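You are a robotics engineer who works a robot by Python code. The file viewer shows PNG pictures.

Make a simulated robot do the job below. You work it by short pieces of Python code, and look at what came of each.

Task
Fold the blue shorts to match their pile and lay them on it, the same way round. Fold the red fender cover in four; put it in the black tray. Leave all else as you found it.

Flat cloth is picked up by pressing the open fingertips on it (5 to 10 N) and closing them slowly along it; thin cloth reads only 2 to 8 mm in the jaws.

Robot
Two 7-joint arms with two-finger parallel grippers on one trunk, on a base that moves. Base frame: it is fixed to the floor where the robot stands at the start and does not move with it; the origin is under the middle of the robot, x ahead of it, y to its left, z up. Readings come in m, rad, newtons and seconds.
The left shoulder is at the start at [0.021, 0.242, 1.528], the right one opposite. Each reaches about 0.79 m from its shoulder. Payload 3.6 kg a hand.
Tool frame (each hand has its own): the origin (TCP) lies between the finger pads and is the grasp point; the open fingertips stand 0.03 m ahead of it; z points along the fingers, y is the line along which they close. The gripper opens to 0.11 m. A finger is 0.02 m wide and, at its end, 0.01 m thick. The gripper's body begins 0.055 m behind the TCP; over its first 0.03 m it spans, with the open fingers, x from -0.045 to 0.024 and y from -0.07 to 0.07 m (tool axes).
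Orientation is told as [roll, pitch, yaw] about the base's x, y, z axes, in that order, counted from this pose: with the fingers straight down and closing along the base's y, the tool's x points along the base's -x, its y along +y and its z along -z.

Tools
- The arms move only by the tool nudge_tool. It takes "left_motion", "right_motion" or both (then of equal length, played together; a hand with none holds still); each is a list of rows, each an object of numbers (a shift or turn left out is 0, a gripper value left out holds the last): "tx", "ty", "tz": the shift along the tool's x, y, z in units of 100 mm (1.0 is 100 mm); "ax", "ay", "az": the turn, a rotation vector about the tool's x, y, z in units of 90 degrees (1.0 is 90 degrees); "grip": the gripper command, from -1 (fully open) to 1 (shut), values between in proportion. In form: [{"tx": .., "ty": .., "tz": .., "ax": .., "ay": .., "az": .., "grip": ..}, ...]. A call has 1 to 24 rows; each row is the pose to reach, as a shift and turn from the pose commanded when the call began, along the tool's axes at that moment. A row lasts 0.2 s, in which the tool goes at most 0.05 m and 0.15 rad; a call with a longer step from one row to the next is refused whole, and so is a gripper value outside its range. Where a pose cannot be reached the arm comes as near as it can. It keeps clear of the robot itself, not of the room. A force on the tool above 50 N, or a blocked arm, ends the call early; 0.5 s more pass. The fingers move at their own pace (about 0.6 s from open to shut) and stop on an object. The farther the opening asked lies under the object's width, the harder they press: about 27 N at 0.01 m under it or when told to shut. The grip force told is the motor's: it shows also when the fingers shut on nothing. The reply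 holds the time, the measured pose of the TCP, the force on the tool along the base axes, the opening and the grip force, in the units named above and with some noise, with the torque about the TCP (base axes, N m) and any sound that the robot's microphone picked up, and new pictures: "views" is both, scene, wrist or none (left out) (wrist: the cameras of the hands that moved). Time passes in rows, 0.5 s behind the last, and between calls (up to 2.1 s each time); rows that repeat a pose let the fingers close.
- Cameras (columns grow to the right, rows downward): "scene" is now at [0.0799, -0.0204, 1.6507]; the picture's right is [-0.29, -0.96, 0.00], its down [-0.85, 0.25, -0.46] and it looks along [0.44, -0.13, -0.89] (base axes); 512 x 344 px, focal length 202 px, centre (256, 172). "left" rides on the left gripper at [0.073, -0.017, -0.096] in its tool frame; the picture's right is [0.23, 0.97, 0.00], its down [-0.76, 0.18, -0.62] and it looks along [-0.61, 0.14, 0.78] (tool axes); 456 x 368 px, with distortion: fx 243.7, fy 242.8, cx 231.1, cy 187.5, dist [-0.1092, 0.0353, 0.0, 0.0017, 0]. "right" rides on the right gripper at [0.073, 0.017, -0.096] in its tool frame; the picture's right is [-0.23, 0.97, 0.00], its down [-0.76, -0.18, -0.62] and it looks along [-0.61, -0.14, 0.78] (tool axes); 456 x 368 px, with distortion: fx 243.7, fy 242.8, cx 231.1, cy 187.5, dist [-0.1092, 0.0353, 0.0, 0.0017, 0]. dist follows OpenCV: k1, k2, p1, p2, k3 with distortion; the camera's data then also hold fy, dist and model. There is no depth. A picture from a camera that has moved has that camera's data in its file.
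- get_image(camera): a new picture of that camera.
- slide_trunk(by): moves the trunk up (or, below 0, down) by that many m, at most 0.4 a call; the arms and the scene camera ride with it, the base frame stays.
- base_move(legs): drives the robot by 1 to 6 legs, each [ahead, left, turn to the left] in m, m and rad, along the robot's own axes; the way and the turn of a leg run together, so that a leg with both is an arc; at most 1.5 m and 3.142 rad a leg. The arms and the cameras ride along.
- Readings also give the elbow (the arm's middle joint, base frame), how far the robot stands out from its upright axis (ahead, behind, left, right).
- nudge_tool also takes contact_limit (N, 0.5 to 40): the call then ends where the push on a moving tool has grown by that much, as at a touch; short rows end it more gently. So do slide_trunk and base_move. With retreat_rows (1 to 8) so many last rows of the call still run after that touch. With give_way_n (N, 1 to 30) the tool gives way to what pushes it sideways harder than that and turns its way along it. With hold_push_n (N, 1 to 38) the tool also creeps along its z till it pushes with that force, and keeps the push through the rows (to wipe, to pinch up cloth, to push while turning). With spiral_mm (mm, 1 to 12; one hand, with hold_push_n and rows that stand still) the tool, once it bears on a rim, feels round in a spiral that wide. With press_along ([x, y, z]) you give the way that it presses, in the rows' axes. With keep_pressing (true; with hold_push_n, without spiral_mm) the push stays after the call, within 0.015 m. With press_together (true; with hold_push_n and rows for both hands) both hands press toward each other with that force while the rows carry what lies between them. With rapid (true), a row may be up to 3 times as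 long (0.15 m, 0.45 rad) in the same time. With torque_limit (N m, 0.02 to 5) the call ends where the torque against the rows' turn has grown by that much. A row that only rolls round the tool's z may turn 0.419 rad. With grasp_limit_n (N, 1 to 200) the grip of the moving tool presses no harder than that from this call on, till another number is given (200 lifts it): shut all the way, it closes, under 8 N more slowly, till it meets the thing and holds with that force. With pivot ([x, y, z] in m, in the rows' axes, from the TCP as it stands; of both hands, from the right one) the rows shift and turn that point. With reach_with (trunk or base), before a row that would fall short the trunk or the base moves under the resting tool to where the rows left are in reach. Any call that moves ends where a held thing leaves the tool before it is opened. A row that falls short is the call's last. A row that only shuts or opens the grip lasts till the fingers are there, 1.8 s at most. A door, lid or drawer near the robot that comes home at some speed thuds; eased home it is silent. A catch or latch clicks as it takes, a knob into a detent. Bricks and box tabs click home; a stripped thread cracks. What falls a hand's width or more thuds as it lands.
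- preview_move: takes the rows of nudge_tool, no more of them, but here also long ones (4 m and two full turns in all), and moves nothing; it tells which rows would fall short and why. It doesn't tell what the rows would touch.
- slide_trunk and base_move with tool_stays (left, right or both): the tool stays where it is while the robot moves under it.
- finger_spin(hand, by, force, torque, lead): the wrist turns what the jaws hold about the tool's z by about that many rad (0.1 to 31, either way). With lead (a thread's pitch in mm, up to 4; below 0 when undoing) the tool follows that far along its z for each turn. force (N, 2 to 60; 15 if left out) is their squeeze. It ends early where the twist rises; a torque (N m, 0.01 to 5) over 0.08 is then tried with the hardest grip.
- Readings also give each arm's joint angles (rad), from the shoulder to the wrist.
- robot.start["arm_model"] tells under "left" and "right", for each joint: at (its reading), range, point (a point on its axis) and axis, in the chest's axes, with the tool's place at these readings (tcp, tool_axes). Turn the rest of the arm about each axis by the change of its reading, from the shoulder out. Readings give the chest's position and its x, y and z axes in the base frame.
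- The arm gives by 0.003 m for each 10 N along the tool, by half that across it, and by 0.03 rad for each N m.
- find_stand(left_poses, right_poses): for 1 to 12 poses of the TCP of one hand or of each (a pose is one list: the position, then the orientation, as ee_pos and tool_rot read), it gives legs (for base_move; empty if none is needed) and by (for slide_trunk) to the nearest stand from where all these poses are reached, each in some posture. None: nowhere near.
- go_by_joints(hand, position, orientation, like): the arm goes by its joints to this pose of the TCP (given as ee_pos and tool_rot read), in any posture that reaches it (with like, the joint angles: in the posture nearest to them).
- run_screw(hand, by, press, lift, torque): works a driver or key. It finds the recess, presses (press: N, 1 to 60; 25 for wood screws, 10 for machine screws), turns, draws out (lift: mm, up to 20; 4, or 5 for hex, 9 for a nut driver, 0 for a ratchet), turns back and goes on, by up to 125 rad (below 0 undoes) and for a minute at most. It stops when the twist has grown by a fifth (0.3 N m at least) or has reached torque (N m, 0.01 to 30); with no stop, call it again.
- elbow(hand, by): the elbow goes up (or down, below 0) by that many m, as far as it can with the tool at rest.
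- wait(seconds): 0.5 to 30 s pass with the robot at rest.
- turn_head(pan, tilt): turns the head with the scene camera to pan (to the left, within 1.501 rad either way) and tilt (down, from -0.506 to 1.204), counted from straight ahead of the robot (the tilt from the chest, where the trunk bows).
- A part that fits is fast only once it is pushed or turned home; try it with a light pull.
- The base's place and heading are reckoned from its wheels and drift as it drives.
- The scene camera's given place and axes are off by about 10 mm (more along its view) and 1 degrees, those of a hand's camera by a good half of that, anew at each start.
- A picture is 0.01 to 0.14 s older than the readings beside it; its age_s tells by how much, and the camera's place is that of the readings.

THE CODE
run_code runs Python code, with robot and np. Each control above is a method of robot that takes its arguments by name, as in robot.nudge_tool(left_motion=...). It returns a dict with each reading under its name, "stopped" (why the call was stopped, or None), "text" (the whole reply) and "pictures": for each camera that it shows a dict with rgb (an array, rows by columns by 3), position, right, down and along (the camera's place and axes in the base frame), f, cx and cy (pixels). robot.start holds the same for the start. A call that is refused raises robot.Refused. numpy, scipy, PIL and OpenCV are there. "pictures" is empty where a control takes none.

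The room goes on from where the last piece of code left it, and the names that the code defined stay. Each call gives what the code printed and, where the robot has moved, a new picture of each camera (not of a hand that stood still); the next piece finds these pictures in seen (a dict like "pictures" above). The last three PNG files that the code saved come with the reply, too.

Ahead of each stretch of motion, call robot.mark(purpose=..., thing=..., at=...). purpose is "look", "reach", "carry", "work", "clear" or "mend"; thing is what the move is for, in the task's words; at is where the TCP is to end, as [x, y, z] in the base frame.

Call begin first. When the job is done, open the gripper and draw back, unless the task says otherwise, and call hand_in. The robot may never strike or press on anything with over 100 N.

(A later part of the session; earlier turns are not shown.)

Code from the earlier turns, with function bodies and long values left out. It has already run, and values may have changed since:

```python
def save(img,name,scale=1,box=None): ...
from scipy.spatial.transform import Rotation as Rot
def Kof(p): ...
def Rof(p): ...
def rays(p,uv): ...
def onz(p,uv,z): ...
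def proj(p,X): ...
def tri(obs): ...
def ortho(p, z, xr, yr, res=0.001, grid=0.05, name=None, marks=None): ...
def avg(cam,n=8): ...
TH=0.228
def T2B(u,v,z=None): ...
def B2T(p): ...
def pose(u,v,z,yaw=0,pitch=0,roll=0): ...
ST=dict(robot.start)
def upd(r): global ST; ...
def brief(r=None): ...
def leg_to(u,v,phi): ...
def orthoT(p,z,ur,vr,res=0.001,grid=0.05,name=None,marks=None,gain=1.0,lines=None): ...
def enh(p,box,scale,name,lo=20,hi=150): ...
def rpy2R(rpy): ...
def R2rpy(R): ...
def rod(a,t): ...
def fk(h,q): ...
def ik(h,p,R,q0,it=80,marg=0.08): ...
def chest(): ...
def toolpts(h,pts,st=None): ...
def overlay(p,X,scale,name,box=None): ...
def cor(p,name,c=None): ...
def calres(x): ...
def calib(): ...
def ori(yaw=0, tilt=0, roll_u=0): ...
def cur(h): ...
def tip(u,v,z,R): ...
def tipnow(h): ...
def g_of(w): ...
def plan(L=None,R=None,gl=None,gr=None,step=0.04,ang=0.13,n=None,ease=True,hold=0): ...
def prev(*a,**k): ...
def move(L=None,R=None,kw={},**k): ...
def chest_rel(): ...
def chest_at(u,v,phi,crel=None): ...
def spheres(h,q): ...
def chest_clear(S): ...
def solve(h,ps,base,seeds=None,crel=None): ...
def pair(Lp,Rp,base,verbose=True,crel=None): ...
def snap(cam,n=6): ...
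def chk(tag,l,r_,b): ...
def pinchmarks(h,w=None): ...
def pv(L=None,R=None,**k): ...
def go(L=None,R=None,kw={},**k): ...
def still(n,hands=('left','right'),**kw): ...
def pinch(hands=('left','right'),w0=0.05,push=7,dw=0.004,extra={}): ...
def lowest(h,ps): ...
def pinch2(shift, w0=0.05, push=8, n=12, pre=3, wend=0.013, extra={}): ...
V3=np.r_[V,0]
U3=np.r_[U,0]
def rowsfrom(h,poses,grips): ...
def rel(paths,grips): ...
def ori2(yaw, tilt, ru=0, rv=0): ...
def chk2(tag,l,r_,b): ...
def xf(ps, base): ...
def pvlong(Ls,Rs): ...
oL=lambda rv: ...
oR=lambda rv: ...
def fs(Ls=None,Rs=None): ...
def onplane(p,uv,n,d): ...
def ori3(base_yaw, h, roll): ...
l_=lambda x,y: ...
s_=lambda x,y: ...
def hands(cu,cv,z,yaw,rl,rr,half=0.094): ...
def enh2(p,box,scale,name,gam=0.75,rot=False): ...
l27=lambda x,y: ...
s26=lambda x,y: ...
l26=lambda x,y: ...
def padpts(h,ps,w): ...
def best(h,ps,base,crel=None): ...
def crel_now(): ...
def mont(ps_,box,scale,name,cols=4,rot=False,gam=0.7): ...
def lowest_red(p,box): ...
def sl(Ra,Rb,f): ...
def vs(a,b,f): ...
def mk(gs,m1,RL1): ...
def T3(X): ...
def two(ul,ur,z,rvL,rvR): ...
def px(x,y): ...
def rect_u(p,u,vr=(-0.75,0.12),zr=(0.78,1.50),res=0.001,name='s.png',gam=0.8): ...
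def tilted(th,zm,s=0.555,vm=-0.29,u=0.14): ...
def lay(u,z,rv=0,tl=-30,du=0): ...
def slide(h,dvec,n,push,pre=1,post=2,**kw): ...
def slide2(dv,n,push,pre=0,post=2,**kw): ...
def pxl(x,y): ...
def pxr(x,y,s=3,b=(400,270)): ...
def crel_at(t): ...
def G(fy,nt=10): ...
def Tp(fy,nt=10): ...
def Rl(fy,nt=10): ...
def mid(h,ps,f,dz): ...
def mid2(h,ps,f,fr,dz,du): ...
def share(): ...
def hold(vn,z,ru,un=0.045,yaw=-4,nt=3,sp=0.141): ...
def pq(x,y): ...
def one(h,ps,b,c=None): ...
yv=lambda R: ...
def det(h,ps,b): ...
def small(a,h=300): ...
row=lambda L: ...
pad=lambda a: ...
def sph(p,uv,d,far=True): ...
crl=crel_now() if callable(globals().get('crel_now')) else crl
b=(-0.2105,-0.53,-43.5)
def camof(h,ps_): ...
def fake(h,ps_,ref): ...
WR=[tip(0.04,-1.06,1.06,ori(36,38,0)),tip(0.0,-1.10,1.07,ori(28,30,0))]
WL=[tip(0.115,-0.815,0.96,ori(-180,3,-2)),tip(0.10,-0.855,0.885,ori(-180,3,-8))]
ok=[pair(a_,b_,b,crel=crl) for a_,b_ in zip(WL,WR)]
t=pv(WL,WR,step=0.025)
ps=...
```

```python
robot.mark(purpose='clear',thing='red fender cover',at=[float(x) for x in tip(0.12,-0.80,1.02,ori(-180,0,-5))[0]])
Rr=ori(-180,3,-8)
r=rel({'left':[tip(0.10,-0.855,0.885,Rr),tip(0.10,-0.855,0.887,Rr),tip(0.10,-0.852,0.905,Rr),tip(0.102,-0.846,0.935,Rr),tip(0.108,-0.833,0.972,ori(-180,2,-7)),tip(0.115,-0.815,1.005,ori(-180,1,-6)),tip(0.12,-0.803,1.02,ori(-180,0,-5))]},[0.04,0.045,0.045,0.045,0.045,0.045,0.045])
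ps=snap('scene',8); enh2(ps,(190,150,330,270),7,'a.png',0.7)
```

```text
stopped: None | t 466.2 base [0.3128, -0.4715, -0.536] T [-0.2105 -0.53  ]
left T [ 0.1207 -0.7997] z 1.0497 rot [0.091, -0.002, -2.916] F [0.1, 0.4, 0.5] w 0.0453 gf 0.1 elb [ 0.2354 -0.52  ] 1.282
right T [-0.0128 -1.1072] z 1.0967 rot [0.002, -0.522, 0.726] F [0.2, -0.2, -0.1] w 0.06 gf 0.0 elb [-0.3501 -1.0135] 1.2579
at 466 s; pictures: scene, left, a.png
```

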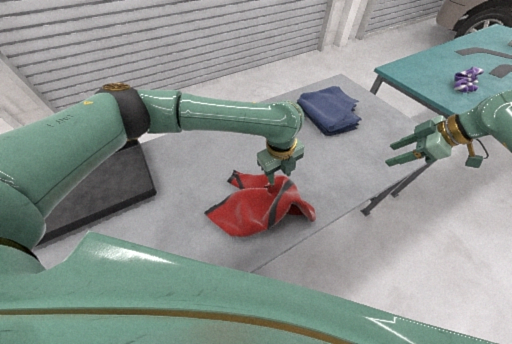

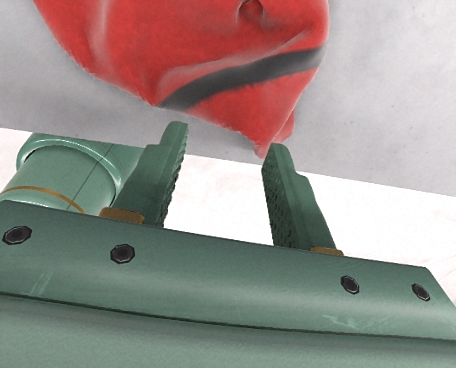

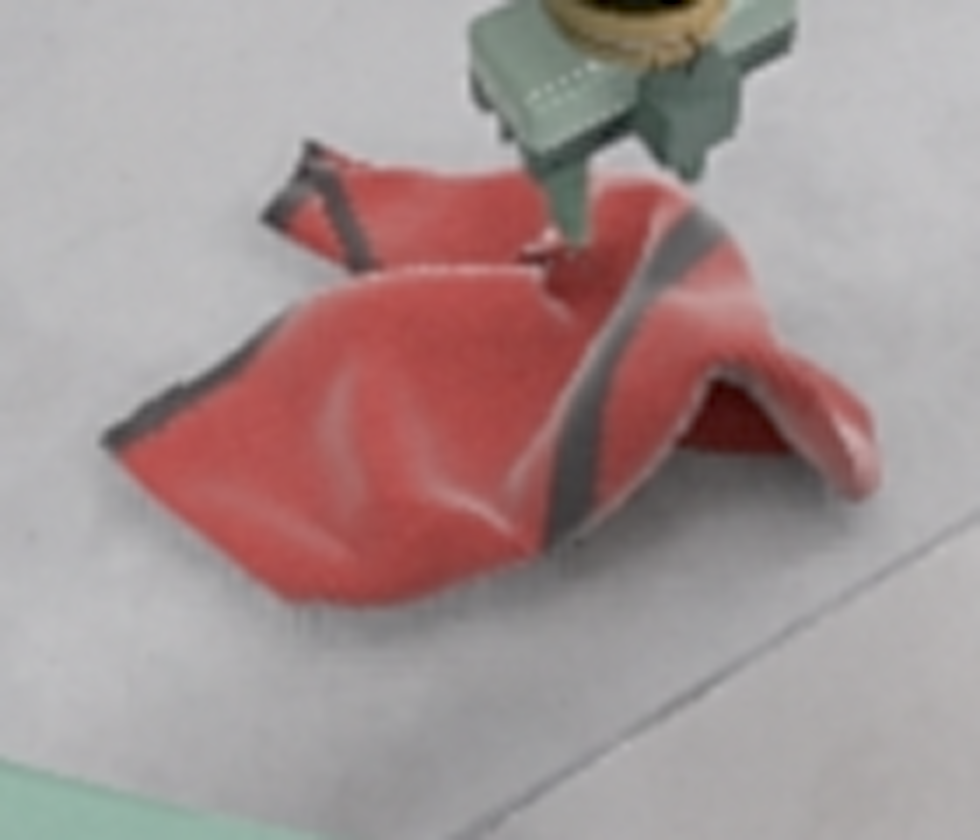

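```python
def oLs(yaw,lean=0,rv=0): return ori2(yaw,0,lean,rv)
cv=-0.74
seq={'pinch':(tip(0.22,-0.59,0.80,ori(-78,0,0)),tip(0.315,-0.72,0.80,ori(124,0,0))),
     'pinchR':(tip(0.20,-0.45,0.95,ori(-78,0,0)),tip(0.315,-0.72,0.80,ori(124,0,0))),
     'pinchL':(tip(0.22,-0.59,0.80,ori(-78,0,0)),tip(0.30,-0.9,0.95,ori(0,0,0))),
     'hang':(tip(0.30,cv+0.32,1.29,ori2(-90,0,0,15)),tip(0.30,cv-0.32,1.29,ori2(-90,0,0,15))),
     'mid':(tip(0.12,cv+0.32,1.13,ori2(-90,0,0,15)),tip(0.12,cv-0.32,1.13,ori2(-90,0,0,15))),
     'near':(tip(-0.05,cv+0.32,1.02,ori2(-90,0,0,10)),tip(-0.05,cv-0.32,1.02,ori2(-90,0,0,10))),
     'over':(tip(0.13,cv+0.32,0.94,ori2(-90,0,0,-10)),tip(0.13,cv-0.32,0.94,ori2(-90,0,0,-10))),
     'end':(tip(0.23,cv+0.32,0.815,ori2(-90,0,0,-20)),tip(0.23,cv-0.32,0.815,ori2(-90,0,0,-20)))}
for bu,tr in((-0.22,-0.295),(-0.28,-0.295),(-0.22,-0.145),(-0.33,-0.295),(-0.33,-0.2)):
    out=[]
    for k,(a_,b_) in seq.items():
        o=pair(a_,b_,(bu,cv,0),verbose=False,crel=crel_at(tr)); out.append((k,None if o is None else round(float(o[0]),2)))
    print(bu,tr,out)
```

```text
-0.22 -0.295 [('pinch', 0.91), ('pinchR', 0.91), ('pinchL', 2.77), ('hang', 0.27), ('mid', None), ('near', None), ('over', 0.27), ('end', 1.3)]
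-0.28 -0.295 [('pinch', None), ('pinchR', None), ('pinchL', 2.7), ('hang', 0.64), ('mid', None), ('near', None), ('over', 0.3), ('end', 1.85)]
-0.22 -0.145 [('pinch', None), ('pinchR', None), ('pinchL', 2.44), ('hang', 0.44), ('mid', None), ('near', None), ('over', 0.72), ('end', None)]
-0.33 -0.295 [('pinch', None), ('pinchR', None), ('pinchL', 2.07), ('hang', 1.34), ('mid', 0.27), ('near', None), ('over', 0.6), ('end', None)]
-0.33 -0.2 [('pinch', None), ('pinchR', None), ('pinchL', None), ('hang', 1.41), ('mid', 0.27), ('near', None), ('over', 1.17), ('end', None)]
at 466 s; pictures: none, as the robot has not moved
```

```python
def sc(h,ps_,b_,c):
    s=solve(h,ps_,b_,crel=c)
    if not s: return None
    o=s[0]; return round(float(min(o['cc']/0.03,o['jm']/0.3,o['tz']/0.06)),1)
for tr in(-0.295,-0.22):
    c=crel_at(tr)
    for du,z in((0.55,1.29),(0.62,1.29),(0.45,1.13),(0.52,1.13),(0.33,1.02),(0.40,1.02),(0.5,0.94),(0.55,0.815),(0.62,0.815)):
        print(tr,du,z,[(rv,sc('left',tip(-0.3+du,cv+0.32,z,ori2(-90,0,0,rv)),(-0.3,cv,0),c),sc('right',tip(-0.3+du,cv-0.32,z,ori2(-90,0,0,rv)),(-0.3,cv,0),c)) for rv in(-20,0,20,40)])
```

```text
-0.295 0.55 1.29 [(-20, None, None), (0, None, None), (20, 1.4, 0.4), (40, 2.4, 0.3)]
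-0.295 0.62 1.29 [(-20, None, None), (0, None, None), (20, 1.9, 1.1), (40, 3.1, 0.9)]
-0.295 0.45 1.13 [(-20, None, None), (0, 0.9, 0.3), (20, 1.3, 0.3), (40, 0.3, None)]
-0.295 0.52 1.13 [(-20, None, None), (0, 1.2, 0.3), (20, 2.2, 0.3), (40, 1.2, None)]
-0.295 0.33 1.02 [(-20, 0.8, 0.3), (0, 0.5, None), (20, None, None), (40, None, None)]
-0.295 0.4 1.02 [(-20, 0.7, 0.3), (0, 1.4, 0.3), (20, 0.4, None), (40, None, None)]
-0.295 0.5 0.94 [(-20, 1.6, 0.9), (0, 2.9, 0.8), (20, 1.8, 0.5), (40, 1.2, 1.1)]
-0.295 0.55 0.815 [(-20, None, None), (0, 3.2, 1.8), (20, 3.0, 2.1), (40, 2.3, 1.8)]
-0.295 0.62 0.815 [(-20, None, None), (0, 1.3, 1.4), (20, 3.0, 2.6), (40, 2.3, 2.0)]
-0.22 0.55 1.29 [(-20, None, None), (0, 0.5, 0.5), (20, 2.0, 0.5), (40, 2.1, 0.4)]
-0.22 0.62 1.29 [(-20, None, None), (0, None, None), (20, 2.4, 1.2), (40, 3.1, 0.9)]
-0.22 0.45 1.13 [(-20, 0.3, 0.3), (0, 1.8, 0.3), (20, 1.3, 0.3), (40, 0.4, None)]
-0.22 0.52 1.13 [(-20, 0.4, 0.3), (0, 1.9, 0.6), (20, 2.2, 0.5), (40, 1.3, 0.6)]
-0.22 0.33 1.02 [(-20, 1.7, 0.3), (0, 0.8, None), (20, None, None), (40, None, None)]
-0.22 0.4 1.02 [(-20, 1.6, 0.4), (0, 1.7, 0.3), (20, 0.7, None), (40, None, None)]
-0.22 0.5 0.94 [(-20, 2.2, 1.5), (0, 3.5, 1.2), (20, 2.4, 1.4), (40, 1.8, 1.8)]
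-0.22 0.55 0.815 [(-20, None, None), (0, 2.4, 2.4), (20, 3.0, 2.7), (40, 2.3, 2.3)]
-0.22 0.62 0.815 [(-20, None, None), (0, None, None), (20, 2.3, 2.4), (40, 2.3, 2.3)]
at 466 s; pictures: none, as the robot has not moved
```

```python
c=crel_at(-0.295)
for bu,bv in((-0.2,-0.74),(-0.18,-0.70),(-0.2,-0.66)):
    print(bu,bv,[(yw,[sc('right',tip(0.32,-0.715,0.80,ori2(yw,0,0,rv)),(bu,bv,0),c) for rv in(0,6)]) for yw in(124,145,165,185)])
for du,z,rv in((0.58,1.29,20),(0.48,1.13,10),(0.38,1.02,-5),(0.5,0.94,0),(0.58,0.815,10)):
    print(du,z,[(yw,sc('right',tip(-0.3+du,cv-0.32,z,ori2(yw,0,0,rv)),(-0.3,cv,0),c)) for yw in(-75,-60,-45,-30)])
```

```text
-0.2 -0.74 [(124, [1.0, 1.2]), (145, [1.0, 1.2]), (165, [0.9, 1.2]), (185, [None, None])]
-0.18 -0.7 [(124, [1.7, 1.8]), (145, [1.7, 1.8]), (165, [1.5, 1.7]), (185, [None, None])]
-0.2 -0.66 [(124, [1.9, 2.1]), (145, [1.9, 2.1]), (165, [1.8, 2.0]), (185, [None, None])]
0.58 1.29 [(-75, 1.5), (-60, 1.5), (-45, 1.5), (-30, 1.5)]
0.48 1.13 [(-75, 0.8), (-60, 1.7), (-45, 1.8), (-30, 1.8)]
0.38 1.02 [(-75, 0.6), (-60, 1.4), (-45, 1.4), (-30, 1.4)]
0.5 0.94 [(-75, 1.6), (-60, 2.5), (-45, 2.9), (-30, 2.9)]
0.58 0.815 [(-75, 2.8), (-60, 3.1), (-45, 3.1), (-30, 3.1)]
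at 466 s; pictures: none, as the robot has not moved
```

```python
cv=-0.68
robot.mark(purpose='mend',thing='red fender cover',at=[float(x) for x in T2B(0.22,-0.59,0.85)])
r=upd(robot.base_move(legs=[leg_to(-0.19,cv,0.0)])); brief(r)
r=upd(robot.turn_head(pan=0.0,tilt=0.95))
ps=snap('scene',8); enh2(ps,(0,0,512,344),2,'a.png',0.8)
orthoT(ps,0.803,(-0.05,0.5),(-1.0,-0.4),res=0.0006,grid=0.05,name='b.png',gain=1.2)
print(np.degrees(ST['robot x, y, heading'][2]-TH))
```

```text
stopped: None | t 469.0 base [0.3625, -0.6106, 0.22] T [-0.1936 -0.6767]
left T [ 0.2366 -0.6484] z 1.0491 rot [0.086, -0.004, -2.162] F [-0.1, 0.1, 0.0] w 0.0453 gf 0.1 elb [ 0.1284 -0.366 ] 1.2819
right T [ 0.3503 -0.9637] z 1.0963 rot [0.002, -0.522, 1.482] F [0.1, -0.1, 0.1] w 0.06 gf 0.0 elb [ 0.0403 -1.1266] 1.258
-0.458366236104659
at 470 s; pictures: scene, right, left, a.png, b.png
```

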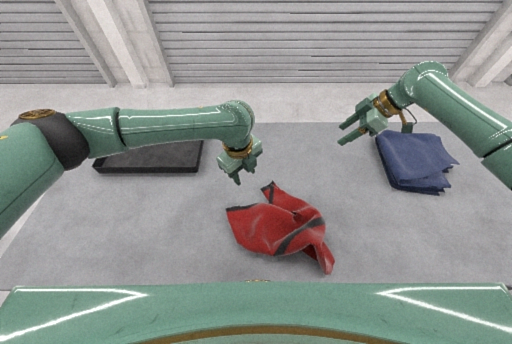

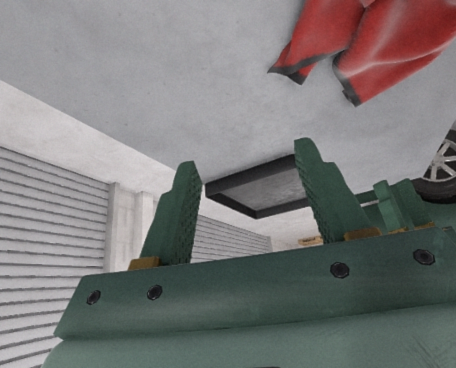

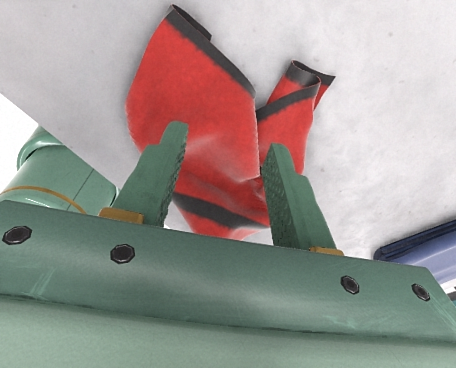

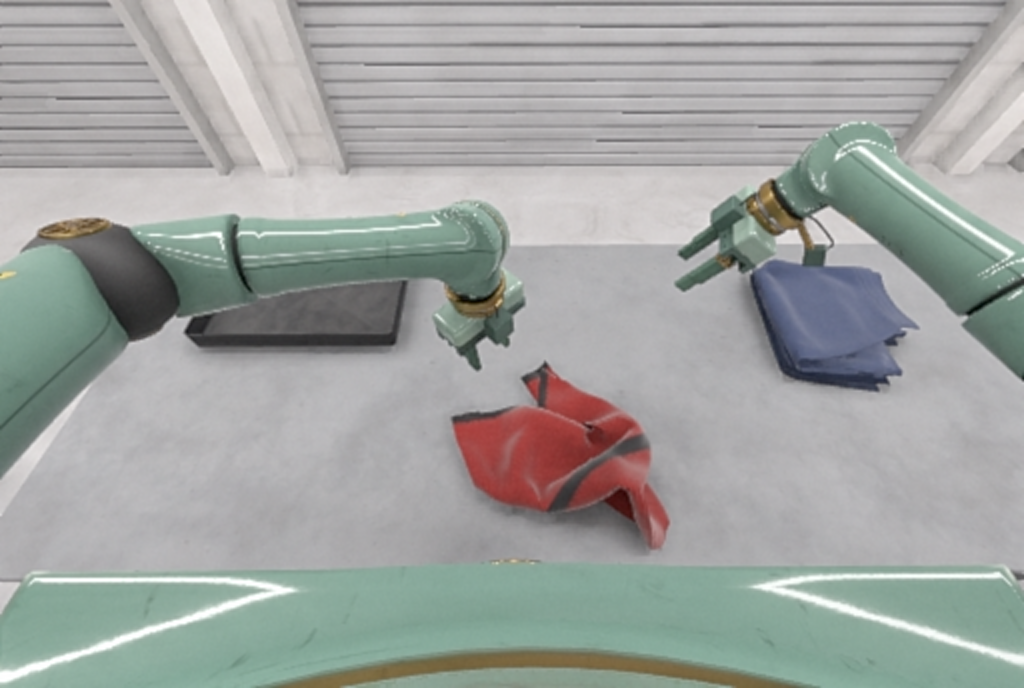

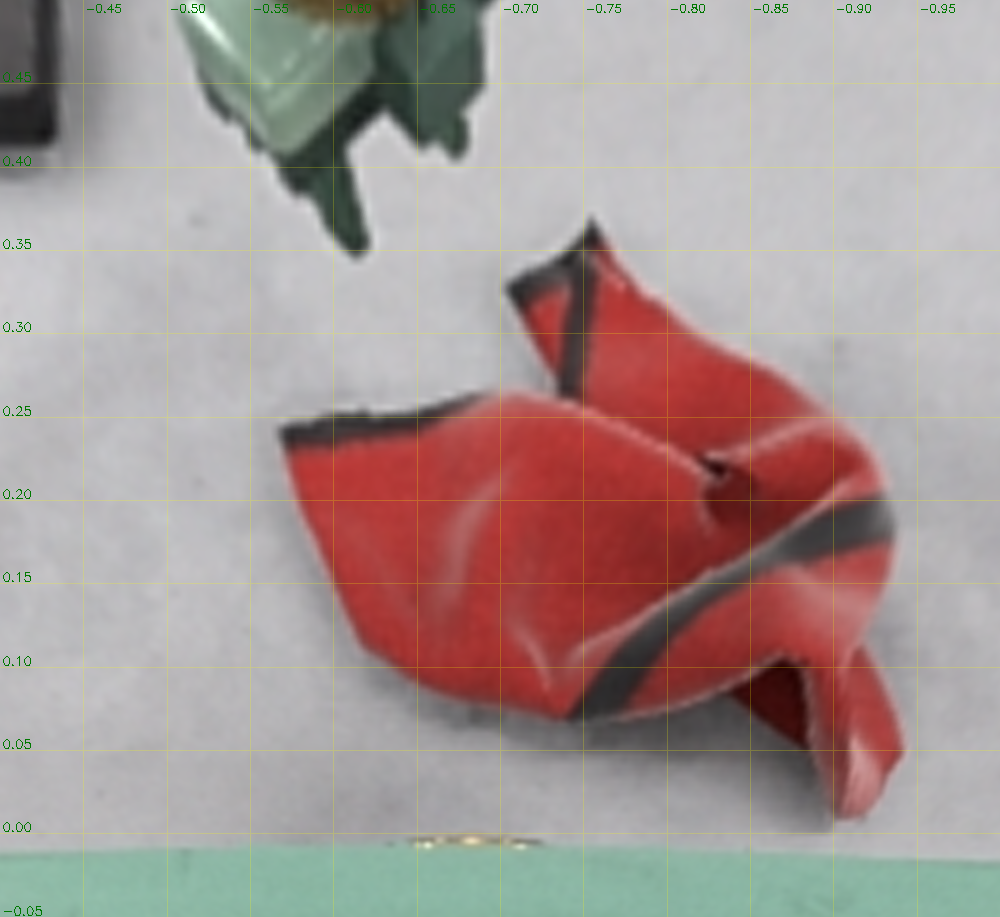

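```python
pl=snap('left',12); pr=snap('right',12)
enh2(pl,(120,0,360,140),5,'a.png',0.9)
enh2(pr,(255,20,400,125),8,'b.png',0.7,True)
orthoT(pl,0.803,(0.15,0.40),(-0.82,-0.52),res=0.0003,grid=0.02,name='c.png',gain=1.0)
```

```text
at 470 s; pictures: a.png, b.png, c.png
```

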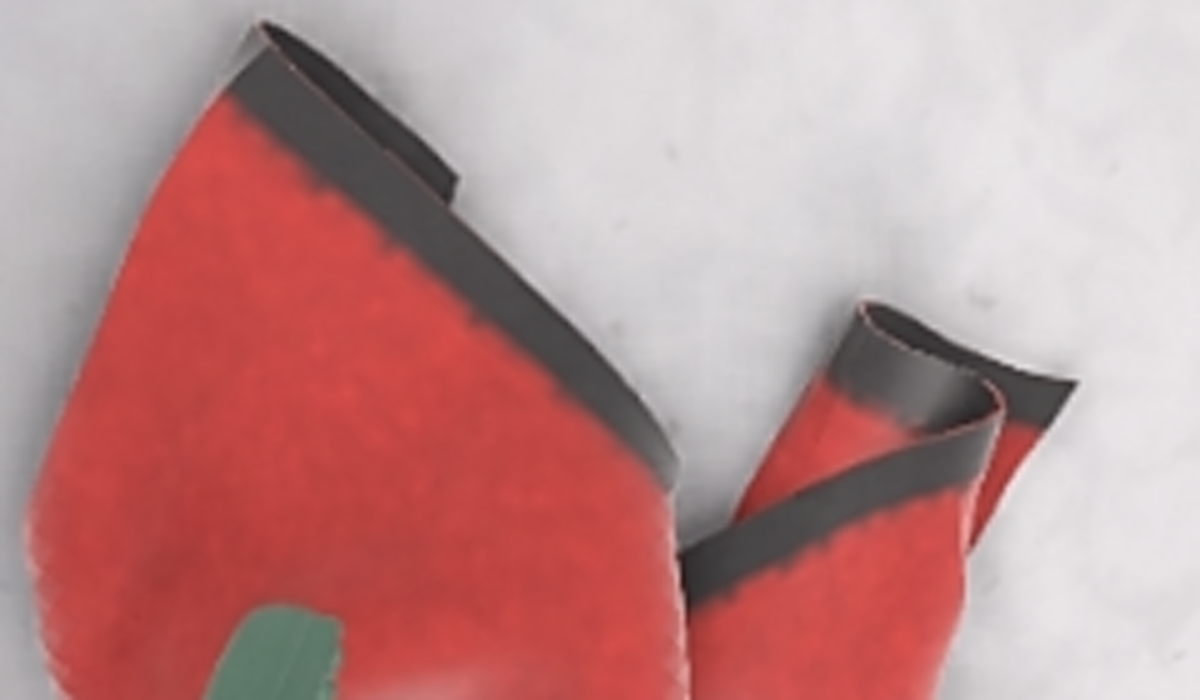

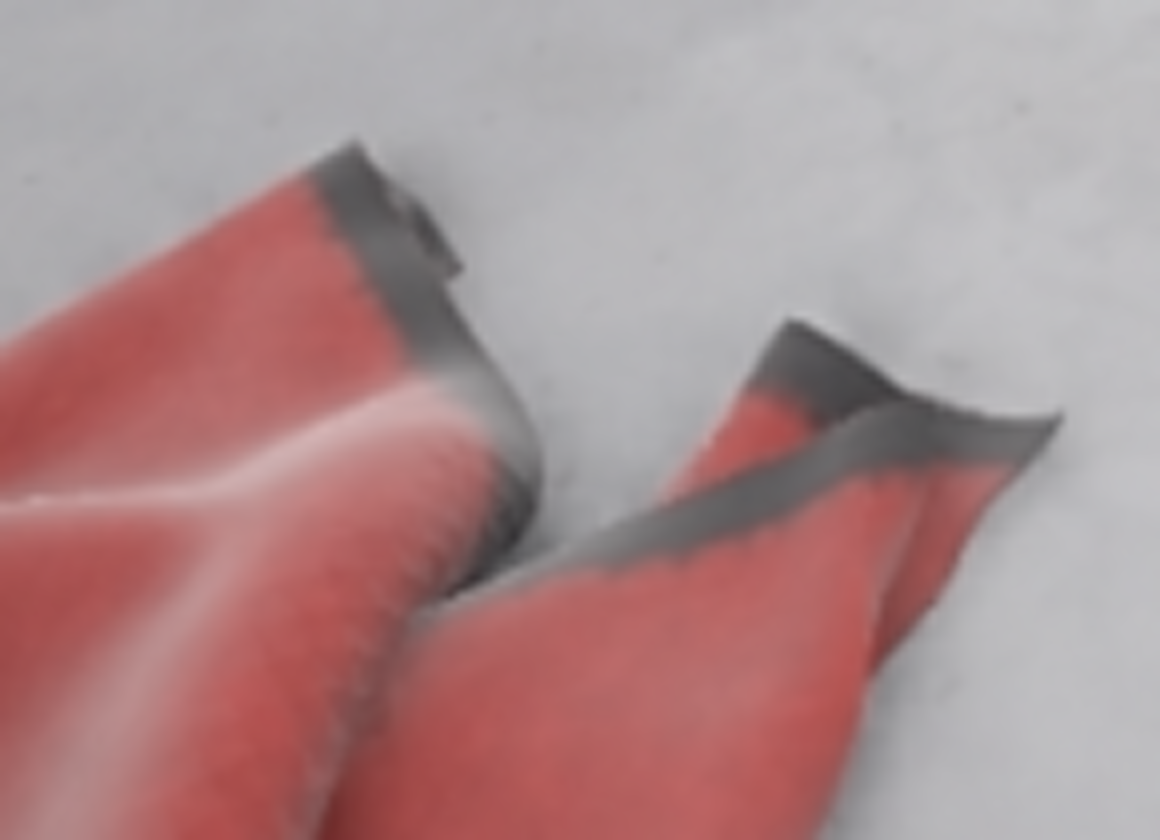

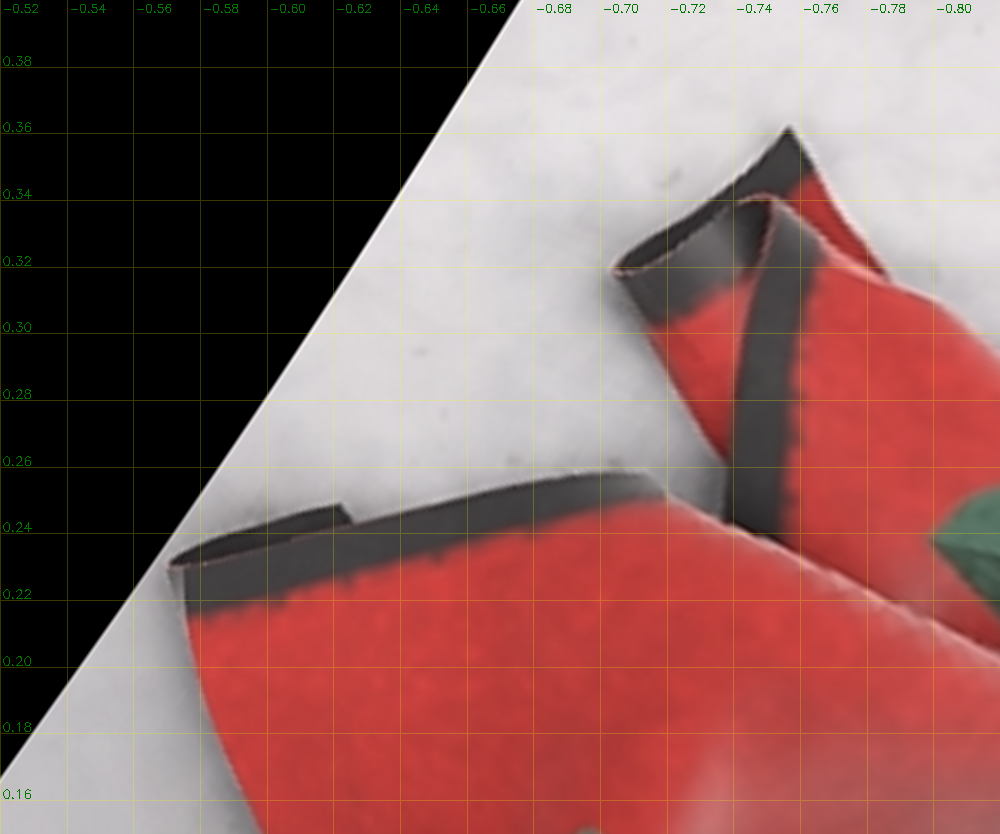

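```python
b=(*B2T(ST['robot x, y, heading'][:2]),np.degrees(ST['robot x, y, heading'][2]-TH))
PR=tip(0.33,-0.758,1.045,ori2(129,0,0,4)); PL=tip(0.21,-0.50,1.11,ori(-85,0,0))
pair(PL,PR,b,crel=crel_now())
print(sc('right',tip(0.342,-0.758,0.80,ori2(129,0,0,0)),b,crel_at(-0.30)),sc('right',tip(0.342,-0.758,0.80,ori2(129,0,0,0)),b,crel_at(-0.33)))
t=pv([PL],[PR]); print(t)
if 'every row' in t:
    robot.mark(purpose='reach',thing='red fender cover',at=[float(x) for x in tip(0.342,-0.758,0.80,ori(129,0,0))[0]])
    r=move([PL],[PR],gl=0.045,gr=0.04)
    r=upd(robot.slide_trunk(by=-0.165)); brief(r); crl=crel_now()
    print(np.round(tipnow('left'),3),np.round(tipnow('right'),3),ST['trunk travel left (down, up)'])
    pr=snap('right',8)
    orthoT(pr,0.80,(0.27,0.41),(-0.83,-0.68),res=0.0002,grid=0.01,name='c.png',gain=1.0)
```

```text
(np.float64(-0.19355776262744806), np.float64(-0.6767336970474965), np.float64(-0.458366236104659)) score 1.77 arms 0.175 | L cc 0.151 jm 0.53 tz 0.45 [ 1.2  0.8 -1.3  2.   2.  -2.1  0.4] | R cc 0.100 jm 0.68 tz 0.42 [ 1.4  0.3 -1.6  1.3  1.8 -1.6 -0.7]
2.0 2.2
every row is in reach
stopped: None | t 472.7 base [0.3625, -0.6106, 0.22] T [-0.1936 -0.6767]
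left T [ 0.21   -0.4996] z 1.1400 rot [0.004, 0.002, -1.255] F [-0.2, 0.2, -0.2] w 0.0453 gf 0.1 elb [ 0.0834 -0.2415] 1.366
right T [ 0.3278 -0.7579] z 1.0747 rot [-0.056, 0.047, 2.477] F [0.7, -0.1, -0.5] w 0.0399 gf 0.1 elb [ 0.1218 -0.975 ] 1.2619
["left joints allow a turn about the tool's z of: [3.84, -3.142]", "right joints allow a turn about the tool's z of: [3.665, -2.269]"]
stopped: None | t 475.2 base [0.3625, -0.6106, 0.22] T [-0.1936 -0.6767]
left T [ 0.2091 -0.5002] z 0.9760 rot [0.004, 0.002, -1.255] F [-1.1, 0.3, -0.2] w 0.0453 gf 0.1 elb [ 0.1073 -0.2317] 1.2021
right T [ 0.3273 -0.758 ] z 0.9112 rot [-0.058, 0.049, 2.475] F [0.7, 0.0, 0.0] w 0.0399 gf 0.1 elb [ 0.1514 -0.9974] 1.1001
[ 0.209 -0.5    0.946] [ 0.33  -0.758  0.881] [-0.331, 0.432]
at 475 s; pictures: scene, right, left, c.png
```

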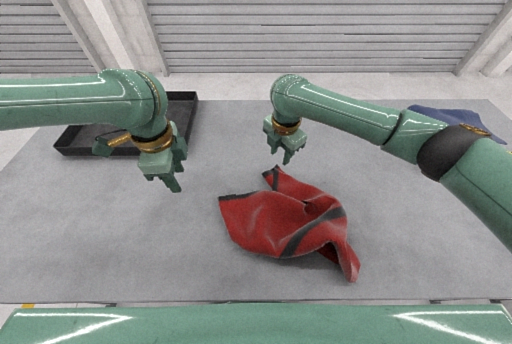

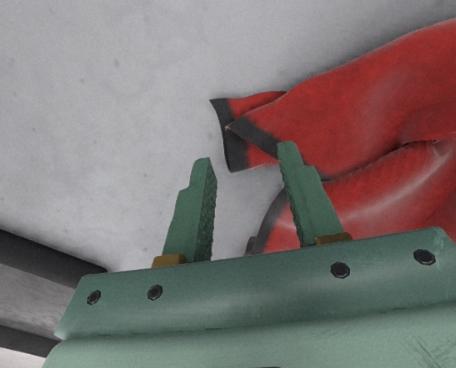

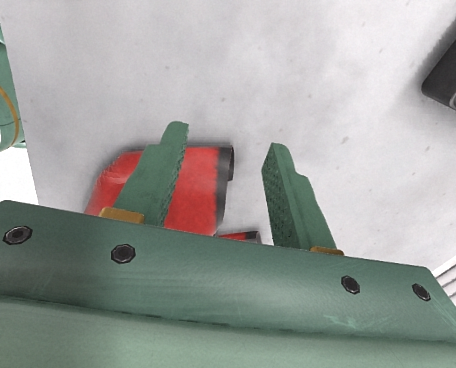

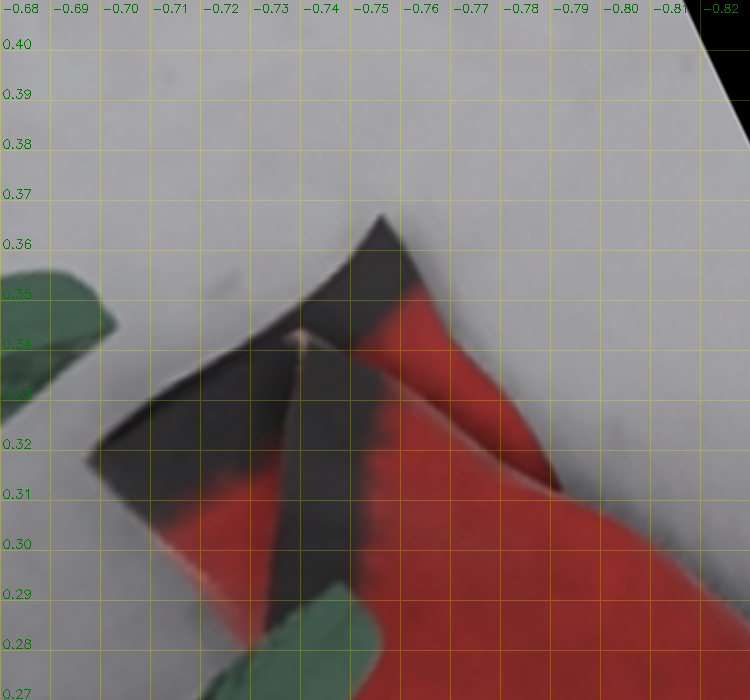

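```python
C_=np.array([0.366,-0.756]); n_=np.array([-0.766,-0.643]); h_=np.array([-0.643,0.766])
def to3(d): return d[0]*U3+d[1]*V3
def leanto(R,d2,deg):
    # lean the fingers toward the table direction d2 (raises the finger on that side)
    ax=np.cross([0,0,-1.],to3(d2)); ax/=np.linalg.norm(ax)
    return Rot.from_rotvec(ax*np.radians(deg)).as_matrix()@R
Rg=leanto(ori(130,0,0),n_,0.8)
c0=C_+0.015*n_-0.003*h_; c1=C_+0.015*n_+0.012*h_
robot.mark(purpose='reach',thing='red fender cover',at=[float(x) for x in tip(*c1,0.80,Rg)[0]])
r=go(R=[tip(*c0,0.84,Rg),tip(*c0,0.8085,Rg)],step=0.025)
print(np.round(tipnow('right'),4),np.round(c0,4))
F00={h:np.array(ST[h+'_ft_force']) for h in('left','right')}; M0={h:np.array(ST[h+'_moment']) for h in('left','right')}
pr=snap('right',5); enh2(pr,(130,60,370,240),4,'a.png',0.7)
```

```text
stopped: None | t 476.6 base [0.3625, -0.6106, 0.22] T [-0.1936 -0.6767]
left T [ 0.2099 -0.5004] z 0.9752 rot [0.002, 0.002, -1.255] F [-0.5, 0.5, 0.0] w 0.0453 gf 0.1 elb [ 0.1082 -0.2319] 1.2021
right T [ 0.3576 -0.7675] z 0.8370 rot [0.016, -0.003, 2.503] F [0.6, -0.2, -0.6] w 0.0399 gf 0.1 elb [ 0.1464 -0.9572] 1.073
["right joints allow a turn about the tool's z of: [3.84, -2.094]"]
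[ 0.3572 -0.7677  0.807 ] [ 0.3564 -0.7679]
at 477 s; pictures: scene, right, a.png
```

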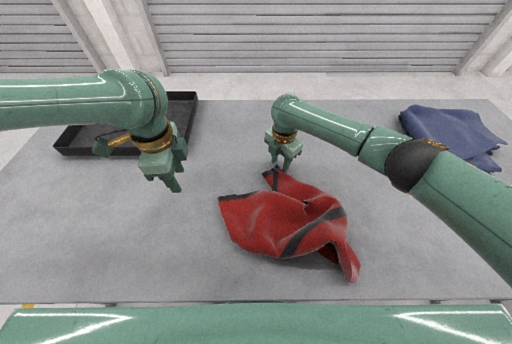

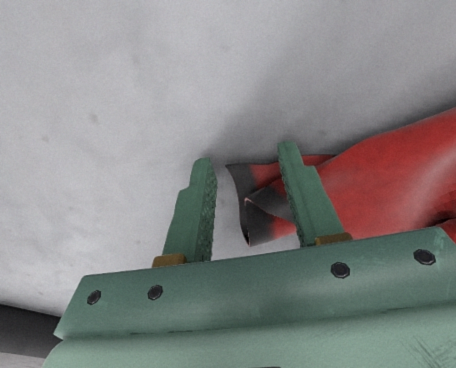

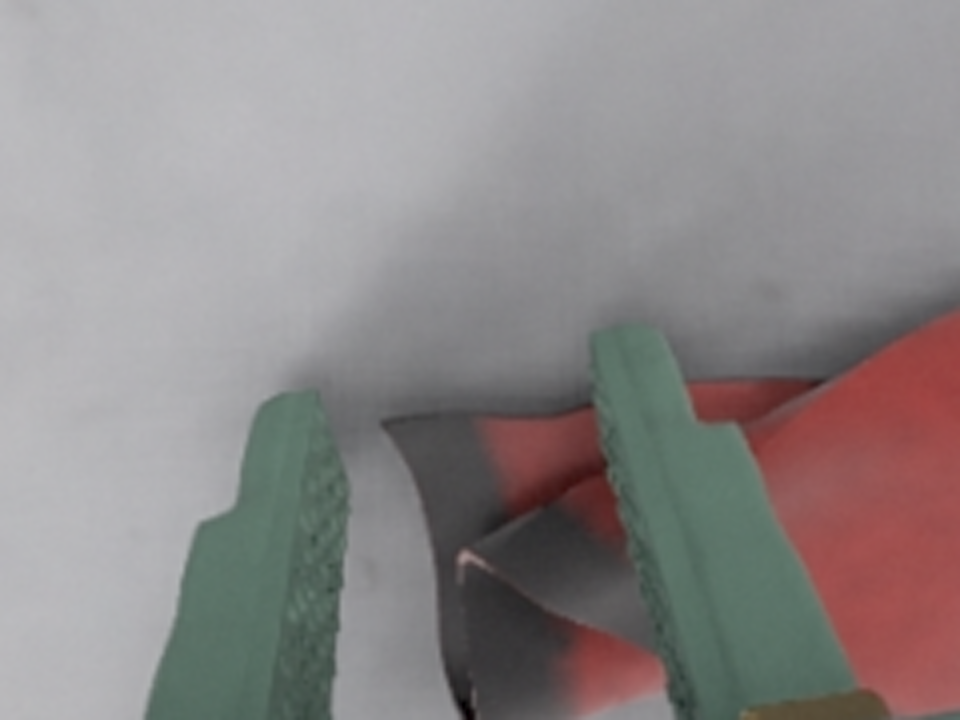

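```python
c1=C_+0.017*n_+0.011*h_
r=move(R=[tip(*(c0+0.001*n_),0.8045,Rg),tip(*c1,0.8035,Rg)],n=4,ease=False)
r=still(5,hands=('right',),hold_push_n=7,keep_pressing=True)
def share1(h,d2):
    F=np.array(ST[h+'_ft_force'])-F00[h]; M=np.array(ST[h+'_moment'])-M0[h]; p,R=cur(h)
    Mc=M-np.cross(0.03*R[:,2],F); off=np.cross([0,0,1.],Mc)/F[2]
    print(h,'F',np.round(F,1),'offset along d %.4f across %.4f'%(off@to3(d2),off@to3([-d2[1],d2[0]])),np.round(tipnow(h),4))
share1('right',n_)
pr=snap('right',5); enh2(pr,(130,60,370,240),4,'a.png',0.7)
```

```text
stopped: None | t 477.9 base [0.3625, -0.6106, 0.22] T [-0.1936 -0.6767]
left T [ 0.2099 -0.5003] z 0.9750 rot [0.002, 0.002, -1.255] F [-0.4, 0.5, 0.1] w 0.0453 gf 0.1 elb [ 0.1082 -0.2319] 1.2021
right T [ 0.3459 -0.7581] z 0.8333 rot [0.016, -0.003, 2.493] F [0.7, -0.3, -0.1] w 0.0399 gf 0.0 elb [ 0.1441 -0.9578] 1.068
["right joints allow a turn about the tool's z of: [3.84, -2.094]"]
stopped: None | t 479.1 base [0.3625, -0.6106, 0.22] T [-0.1936 -0.6767]
left T [ 0.2095 -0.5004] z 0.9750 rot [0.002, 0.002, -1.255] F [-0.4, 0.2, -0.2] w 0.0453 gf 0.0 elb [ 0.1082 -0.2319] 1.2021
right T [ 0.3458 -0.7576] z 0.8313 rot [0.019, -0.002, 2.496] F [1.7, -1.1, 7.7] w 0.0399 gf 0.0 elb [ 0.1445 -0.9559] 1.0681
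right F [ 1.1 -0.9  8.3] offset along d 0.0178 across -0.0017 [ 0.3453 -0.758   0.8013]
at 479 s; pictures: scene, right, a.png
```

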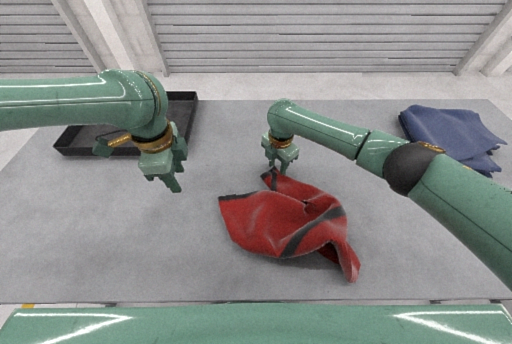

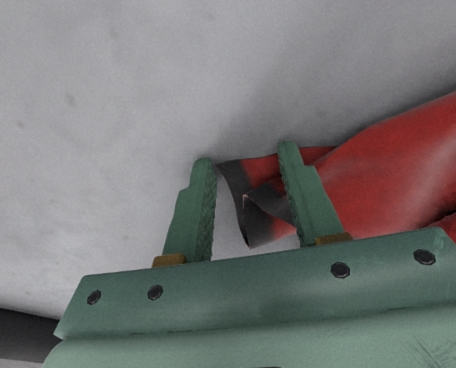

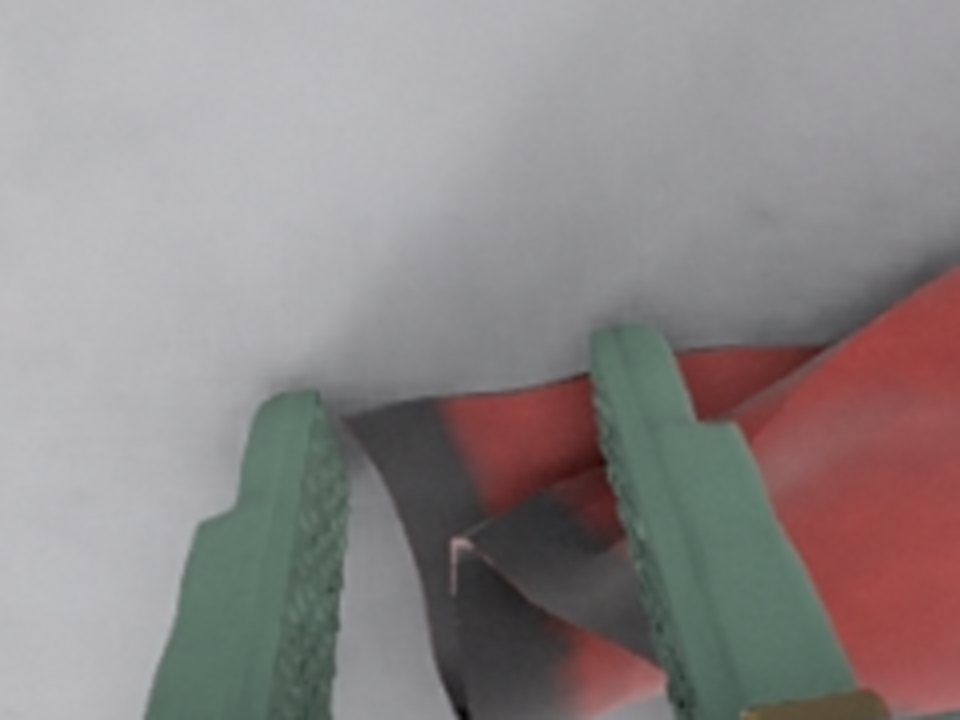

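```python
def rollpress(h,d2,deg,w,push=7,n=5):
    p0_,R0_=cur(h); t0=p0_+0.03*R0_[:,2]
    yv_=lambda R:R[:,1]*np.sign(R[:,1]@to3(d2))
    Pin=t0+yv_(R0_)*w/2; poses=[]
    for f in (0.5,1)+(1,)*(n-2):
        Rr=leanto(R0_,d2,deg*f); t=Pin-yv_(Rr)*w/2; poses.append((t-0.03*Rr[:,2],Rr))
    r=upd(robot.nudge_tool(**{h+'_motion':rowsfrom(h,poses,[None]*n)},hold_push_n=push,keep_pressing=True)); brief(r); return r
r=rollpress('right',n_,2.0,0.04); share1('right',n_)
```

```text
stopped: None | t 480.3 base [0.3625, -0.6106, 0.22] T [-0.1936 -0.6767]
left T [ 0.2094 -0.5001] z 0.9752 rot [0.002, 0.002, -1.255] F [-0.4, -0.1, -0.4] w 0.0453 gf 0.1 elb [ 0.1082 -0.2319] 1.2021
right T [ 0.3461 -0.7572] z 0.8313 rot [0.044, -0.002, 2.493] F [-1.7, -0.8, 5.2] w 0.0396 gf 0.0 elb [ 0.1463 -0.9489] 1.0699
right F [-2.3 -0.6  5.8] offset along d -0.0351 across 0.0025 [ 0.3451 -0.758   0.8013]
at 480 s; pictures: scene
```

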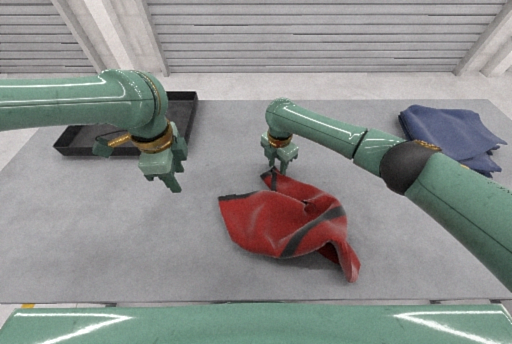

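```python
def tongue(h,d2,w0,dh,push=7,n=10,wend=0.013,pre=2):
    p0_,R0_=cur(h); t0=p0_+0.03*R0_[:,2]
    yv_=lambda R:R[:,1]*np.sign(R[:,1]@to3(d2))
    ro0=np.degrees(np.arcsin(yv_(R0_)[2]))
    Pin=t0+yv_(R0_)*w0/2; poses=[];gr=[]
    for w in [w0]*pre+list(np.linspace(w0,wend,n+1)[1:]):
        Rr=leanto(R0_,d2,np.degrees(np.arcsin(dh/(w+0.01)))-ro0); t=Pin-yv_(Rr)*w/2
        poses.append((t-0.03*Rr[:,2],Rr)); gr.append(g_of(w) if w<w0 else None)
    t=Pin-yv_(Rr)*0.003; poses+=[(t-0.03*Rr[:,2],Rr)]*3; gr+=[1.0]*3
    print('roll now %.2f'%ro0)
    return rowsfrom(h,poses,gr)
rows=tongue('right',n_,0.04,0.00125,n=9)
r=upd(robot.nudge_tool(right_motion=rows,hold_push_n=7)); brief(r)
pr=snap('right',5); enh2(pr,(130,60,370,240),4,'a.png',0.7)
```

```text
roll now 2.52
stopped: None | t 483.3 base [0.3625, -0.6106, 0.22] T [-0.1936 -0.6767]
left T [ 0.2097 -0.5   ] z 0.9752 rot [0.002, 0.002, -1.255] F [-0.5, 0.1, -0.1] w 0.0453 gf 0.1 elb [ 0.1082 -0.2319] 1.2021
right T [ 0.3345 -0.7668] z 0.8316 rot [0.058, -0.004, 2.496] F [1.8, 0.8, 7.2] w 0.0051 gf 5.9 elb [ 0.1426 -0.9646] 1.0669
at 483 s; pictures: scene, right, a.png
```

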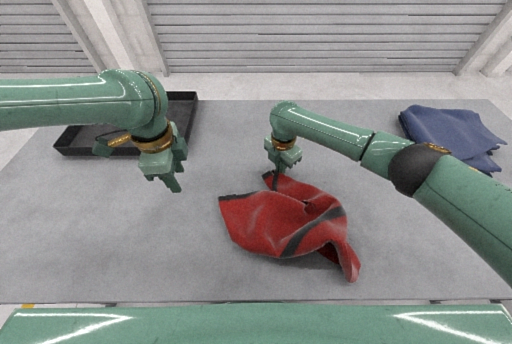

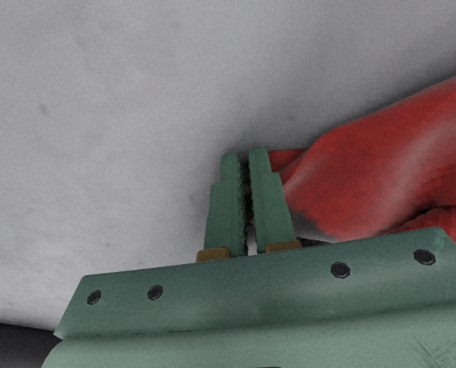

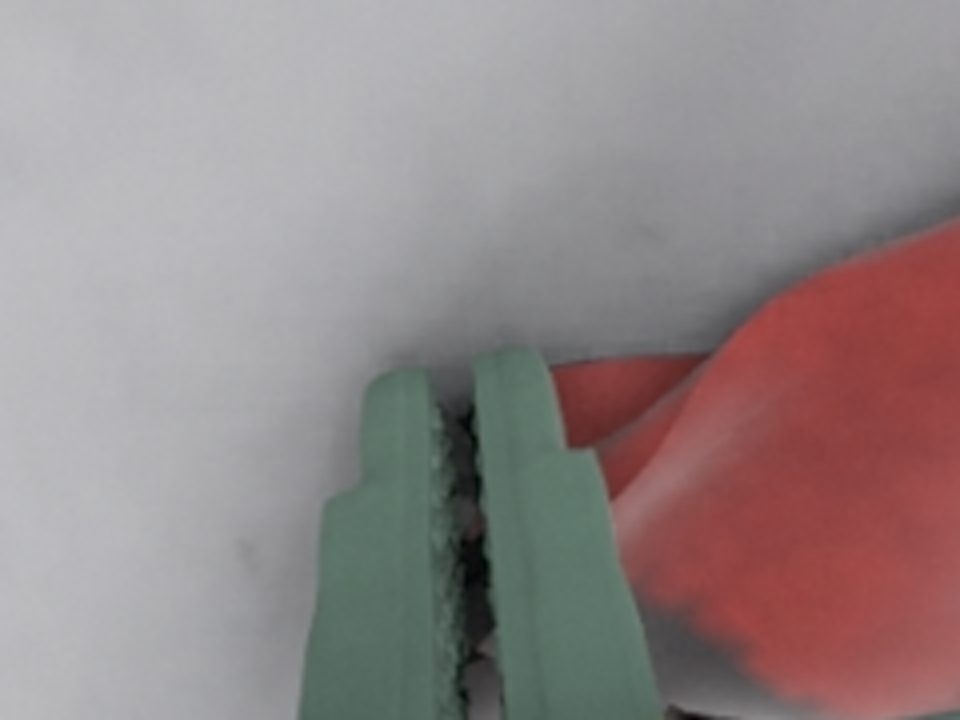

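```python
W=[tip(0.334,-0.775,0.835,ori(128,0,0)),tip(0.32,-0.85,0.90,ori(112,5,0))]
robot.mark(purpose='mend',thing='red fender cover',at=[float(x) for x in W[-1][0]])
r=go(R=W,step=0.025)
ps=snap('scene',6); pr=snap('right',5); enh2(pr,(100,40,400,260),3.3,'a.png',0.7); enh2(ps,(190,110,400,300),5,'b.png',0.7)
```

```text
stopped: None | t 485.1 base [0.3625, -0.6106, 0.22] T [-0.1936 -0.6767]
left T [ 0.2099 -0.5003] z 0.9752 rot [0.002, 0.002, -1.255] F [-0.7, 0.3, -0.2] w 0.0453 gf 0.1 elb [ 0.1074 -0.2315] 1.2022
right T [ 0.3189 -0.8536] z 0.9276 rot [-0.002, -0.082, 2.178] F [0.1, 0.1, -0.3] w 0.0027 gf 27.2 elb [ 0.1227 -1.0758] 1.1109
["right joints allow a turn about the tool's z of: [4.014, -2.618]"]
at 485 s; pictures: scene, right, a.png, b.png
```

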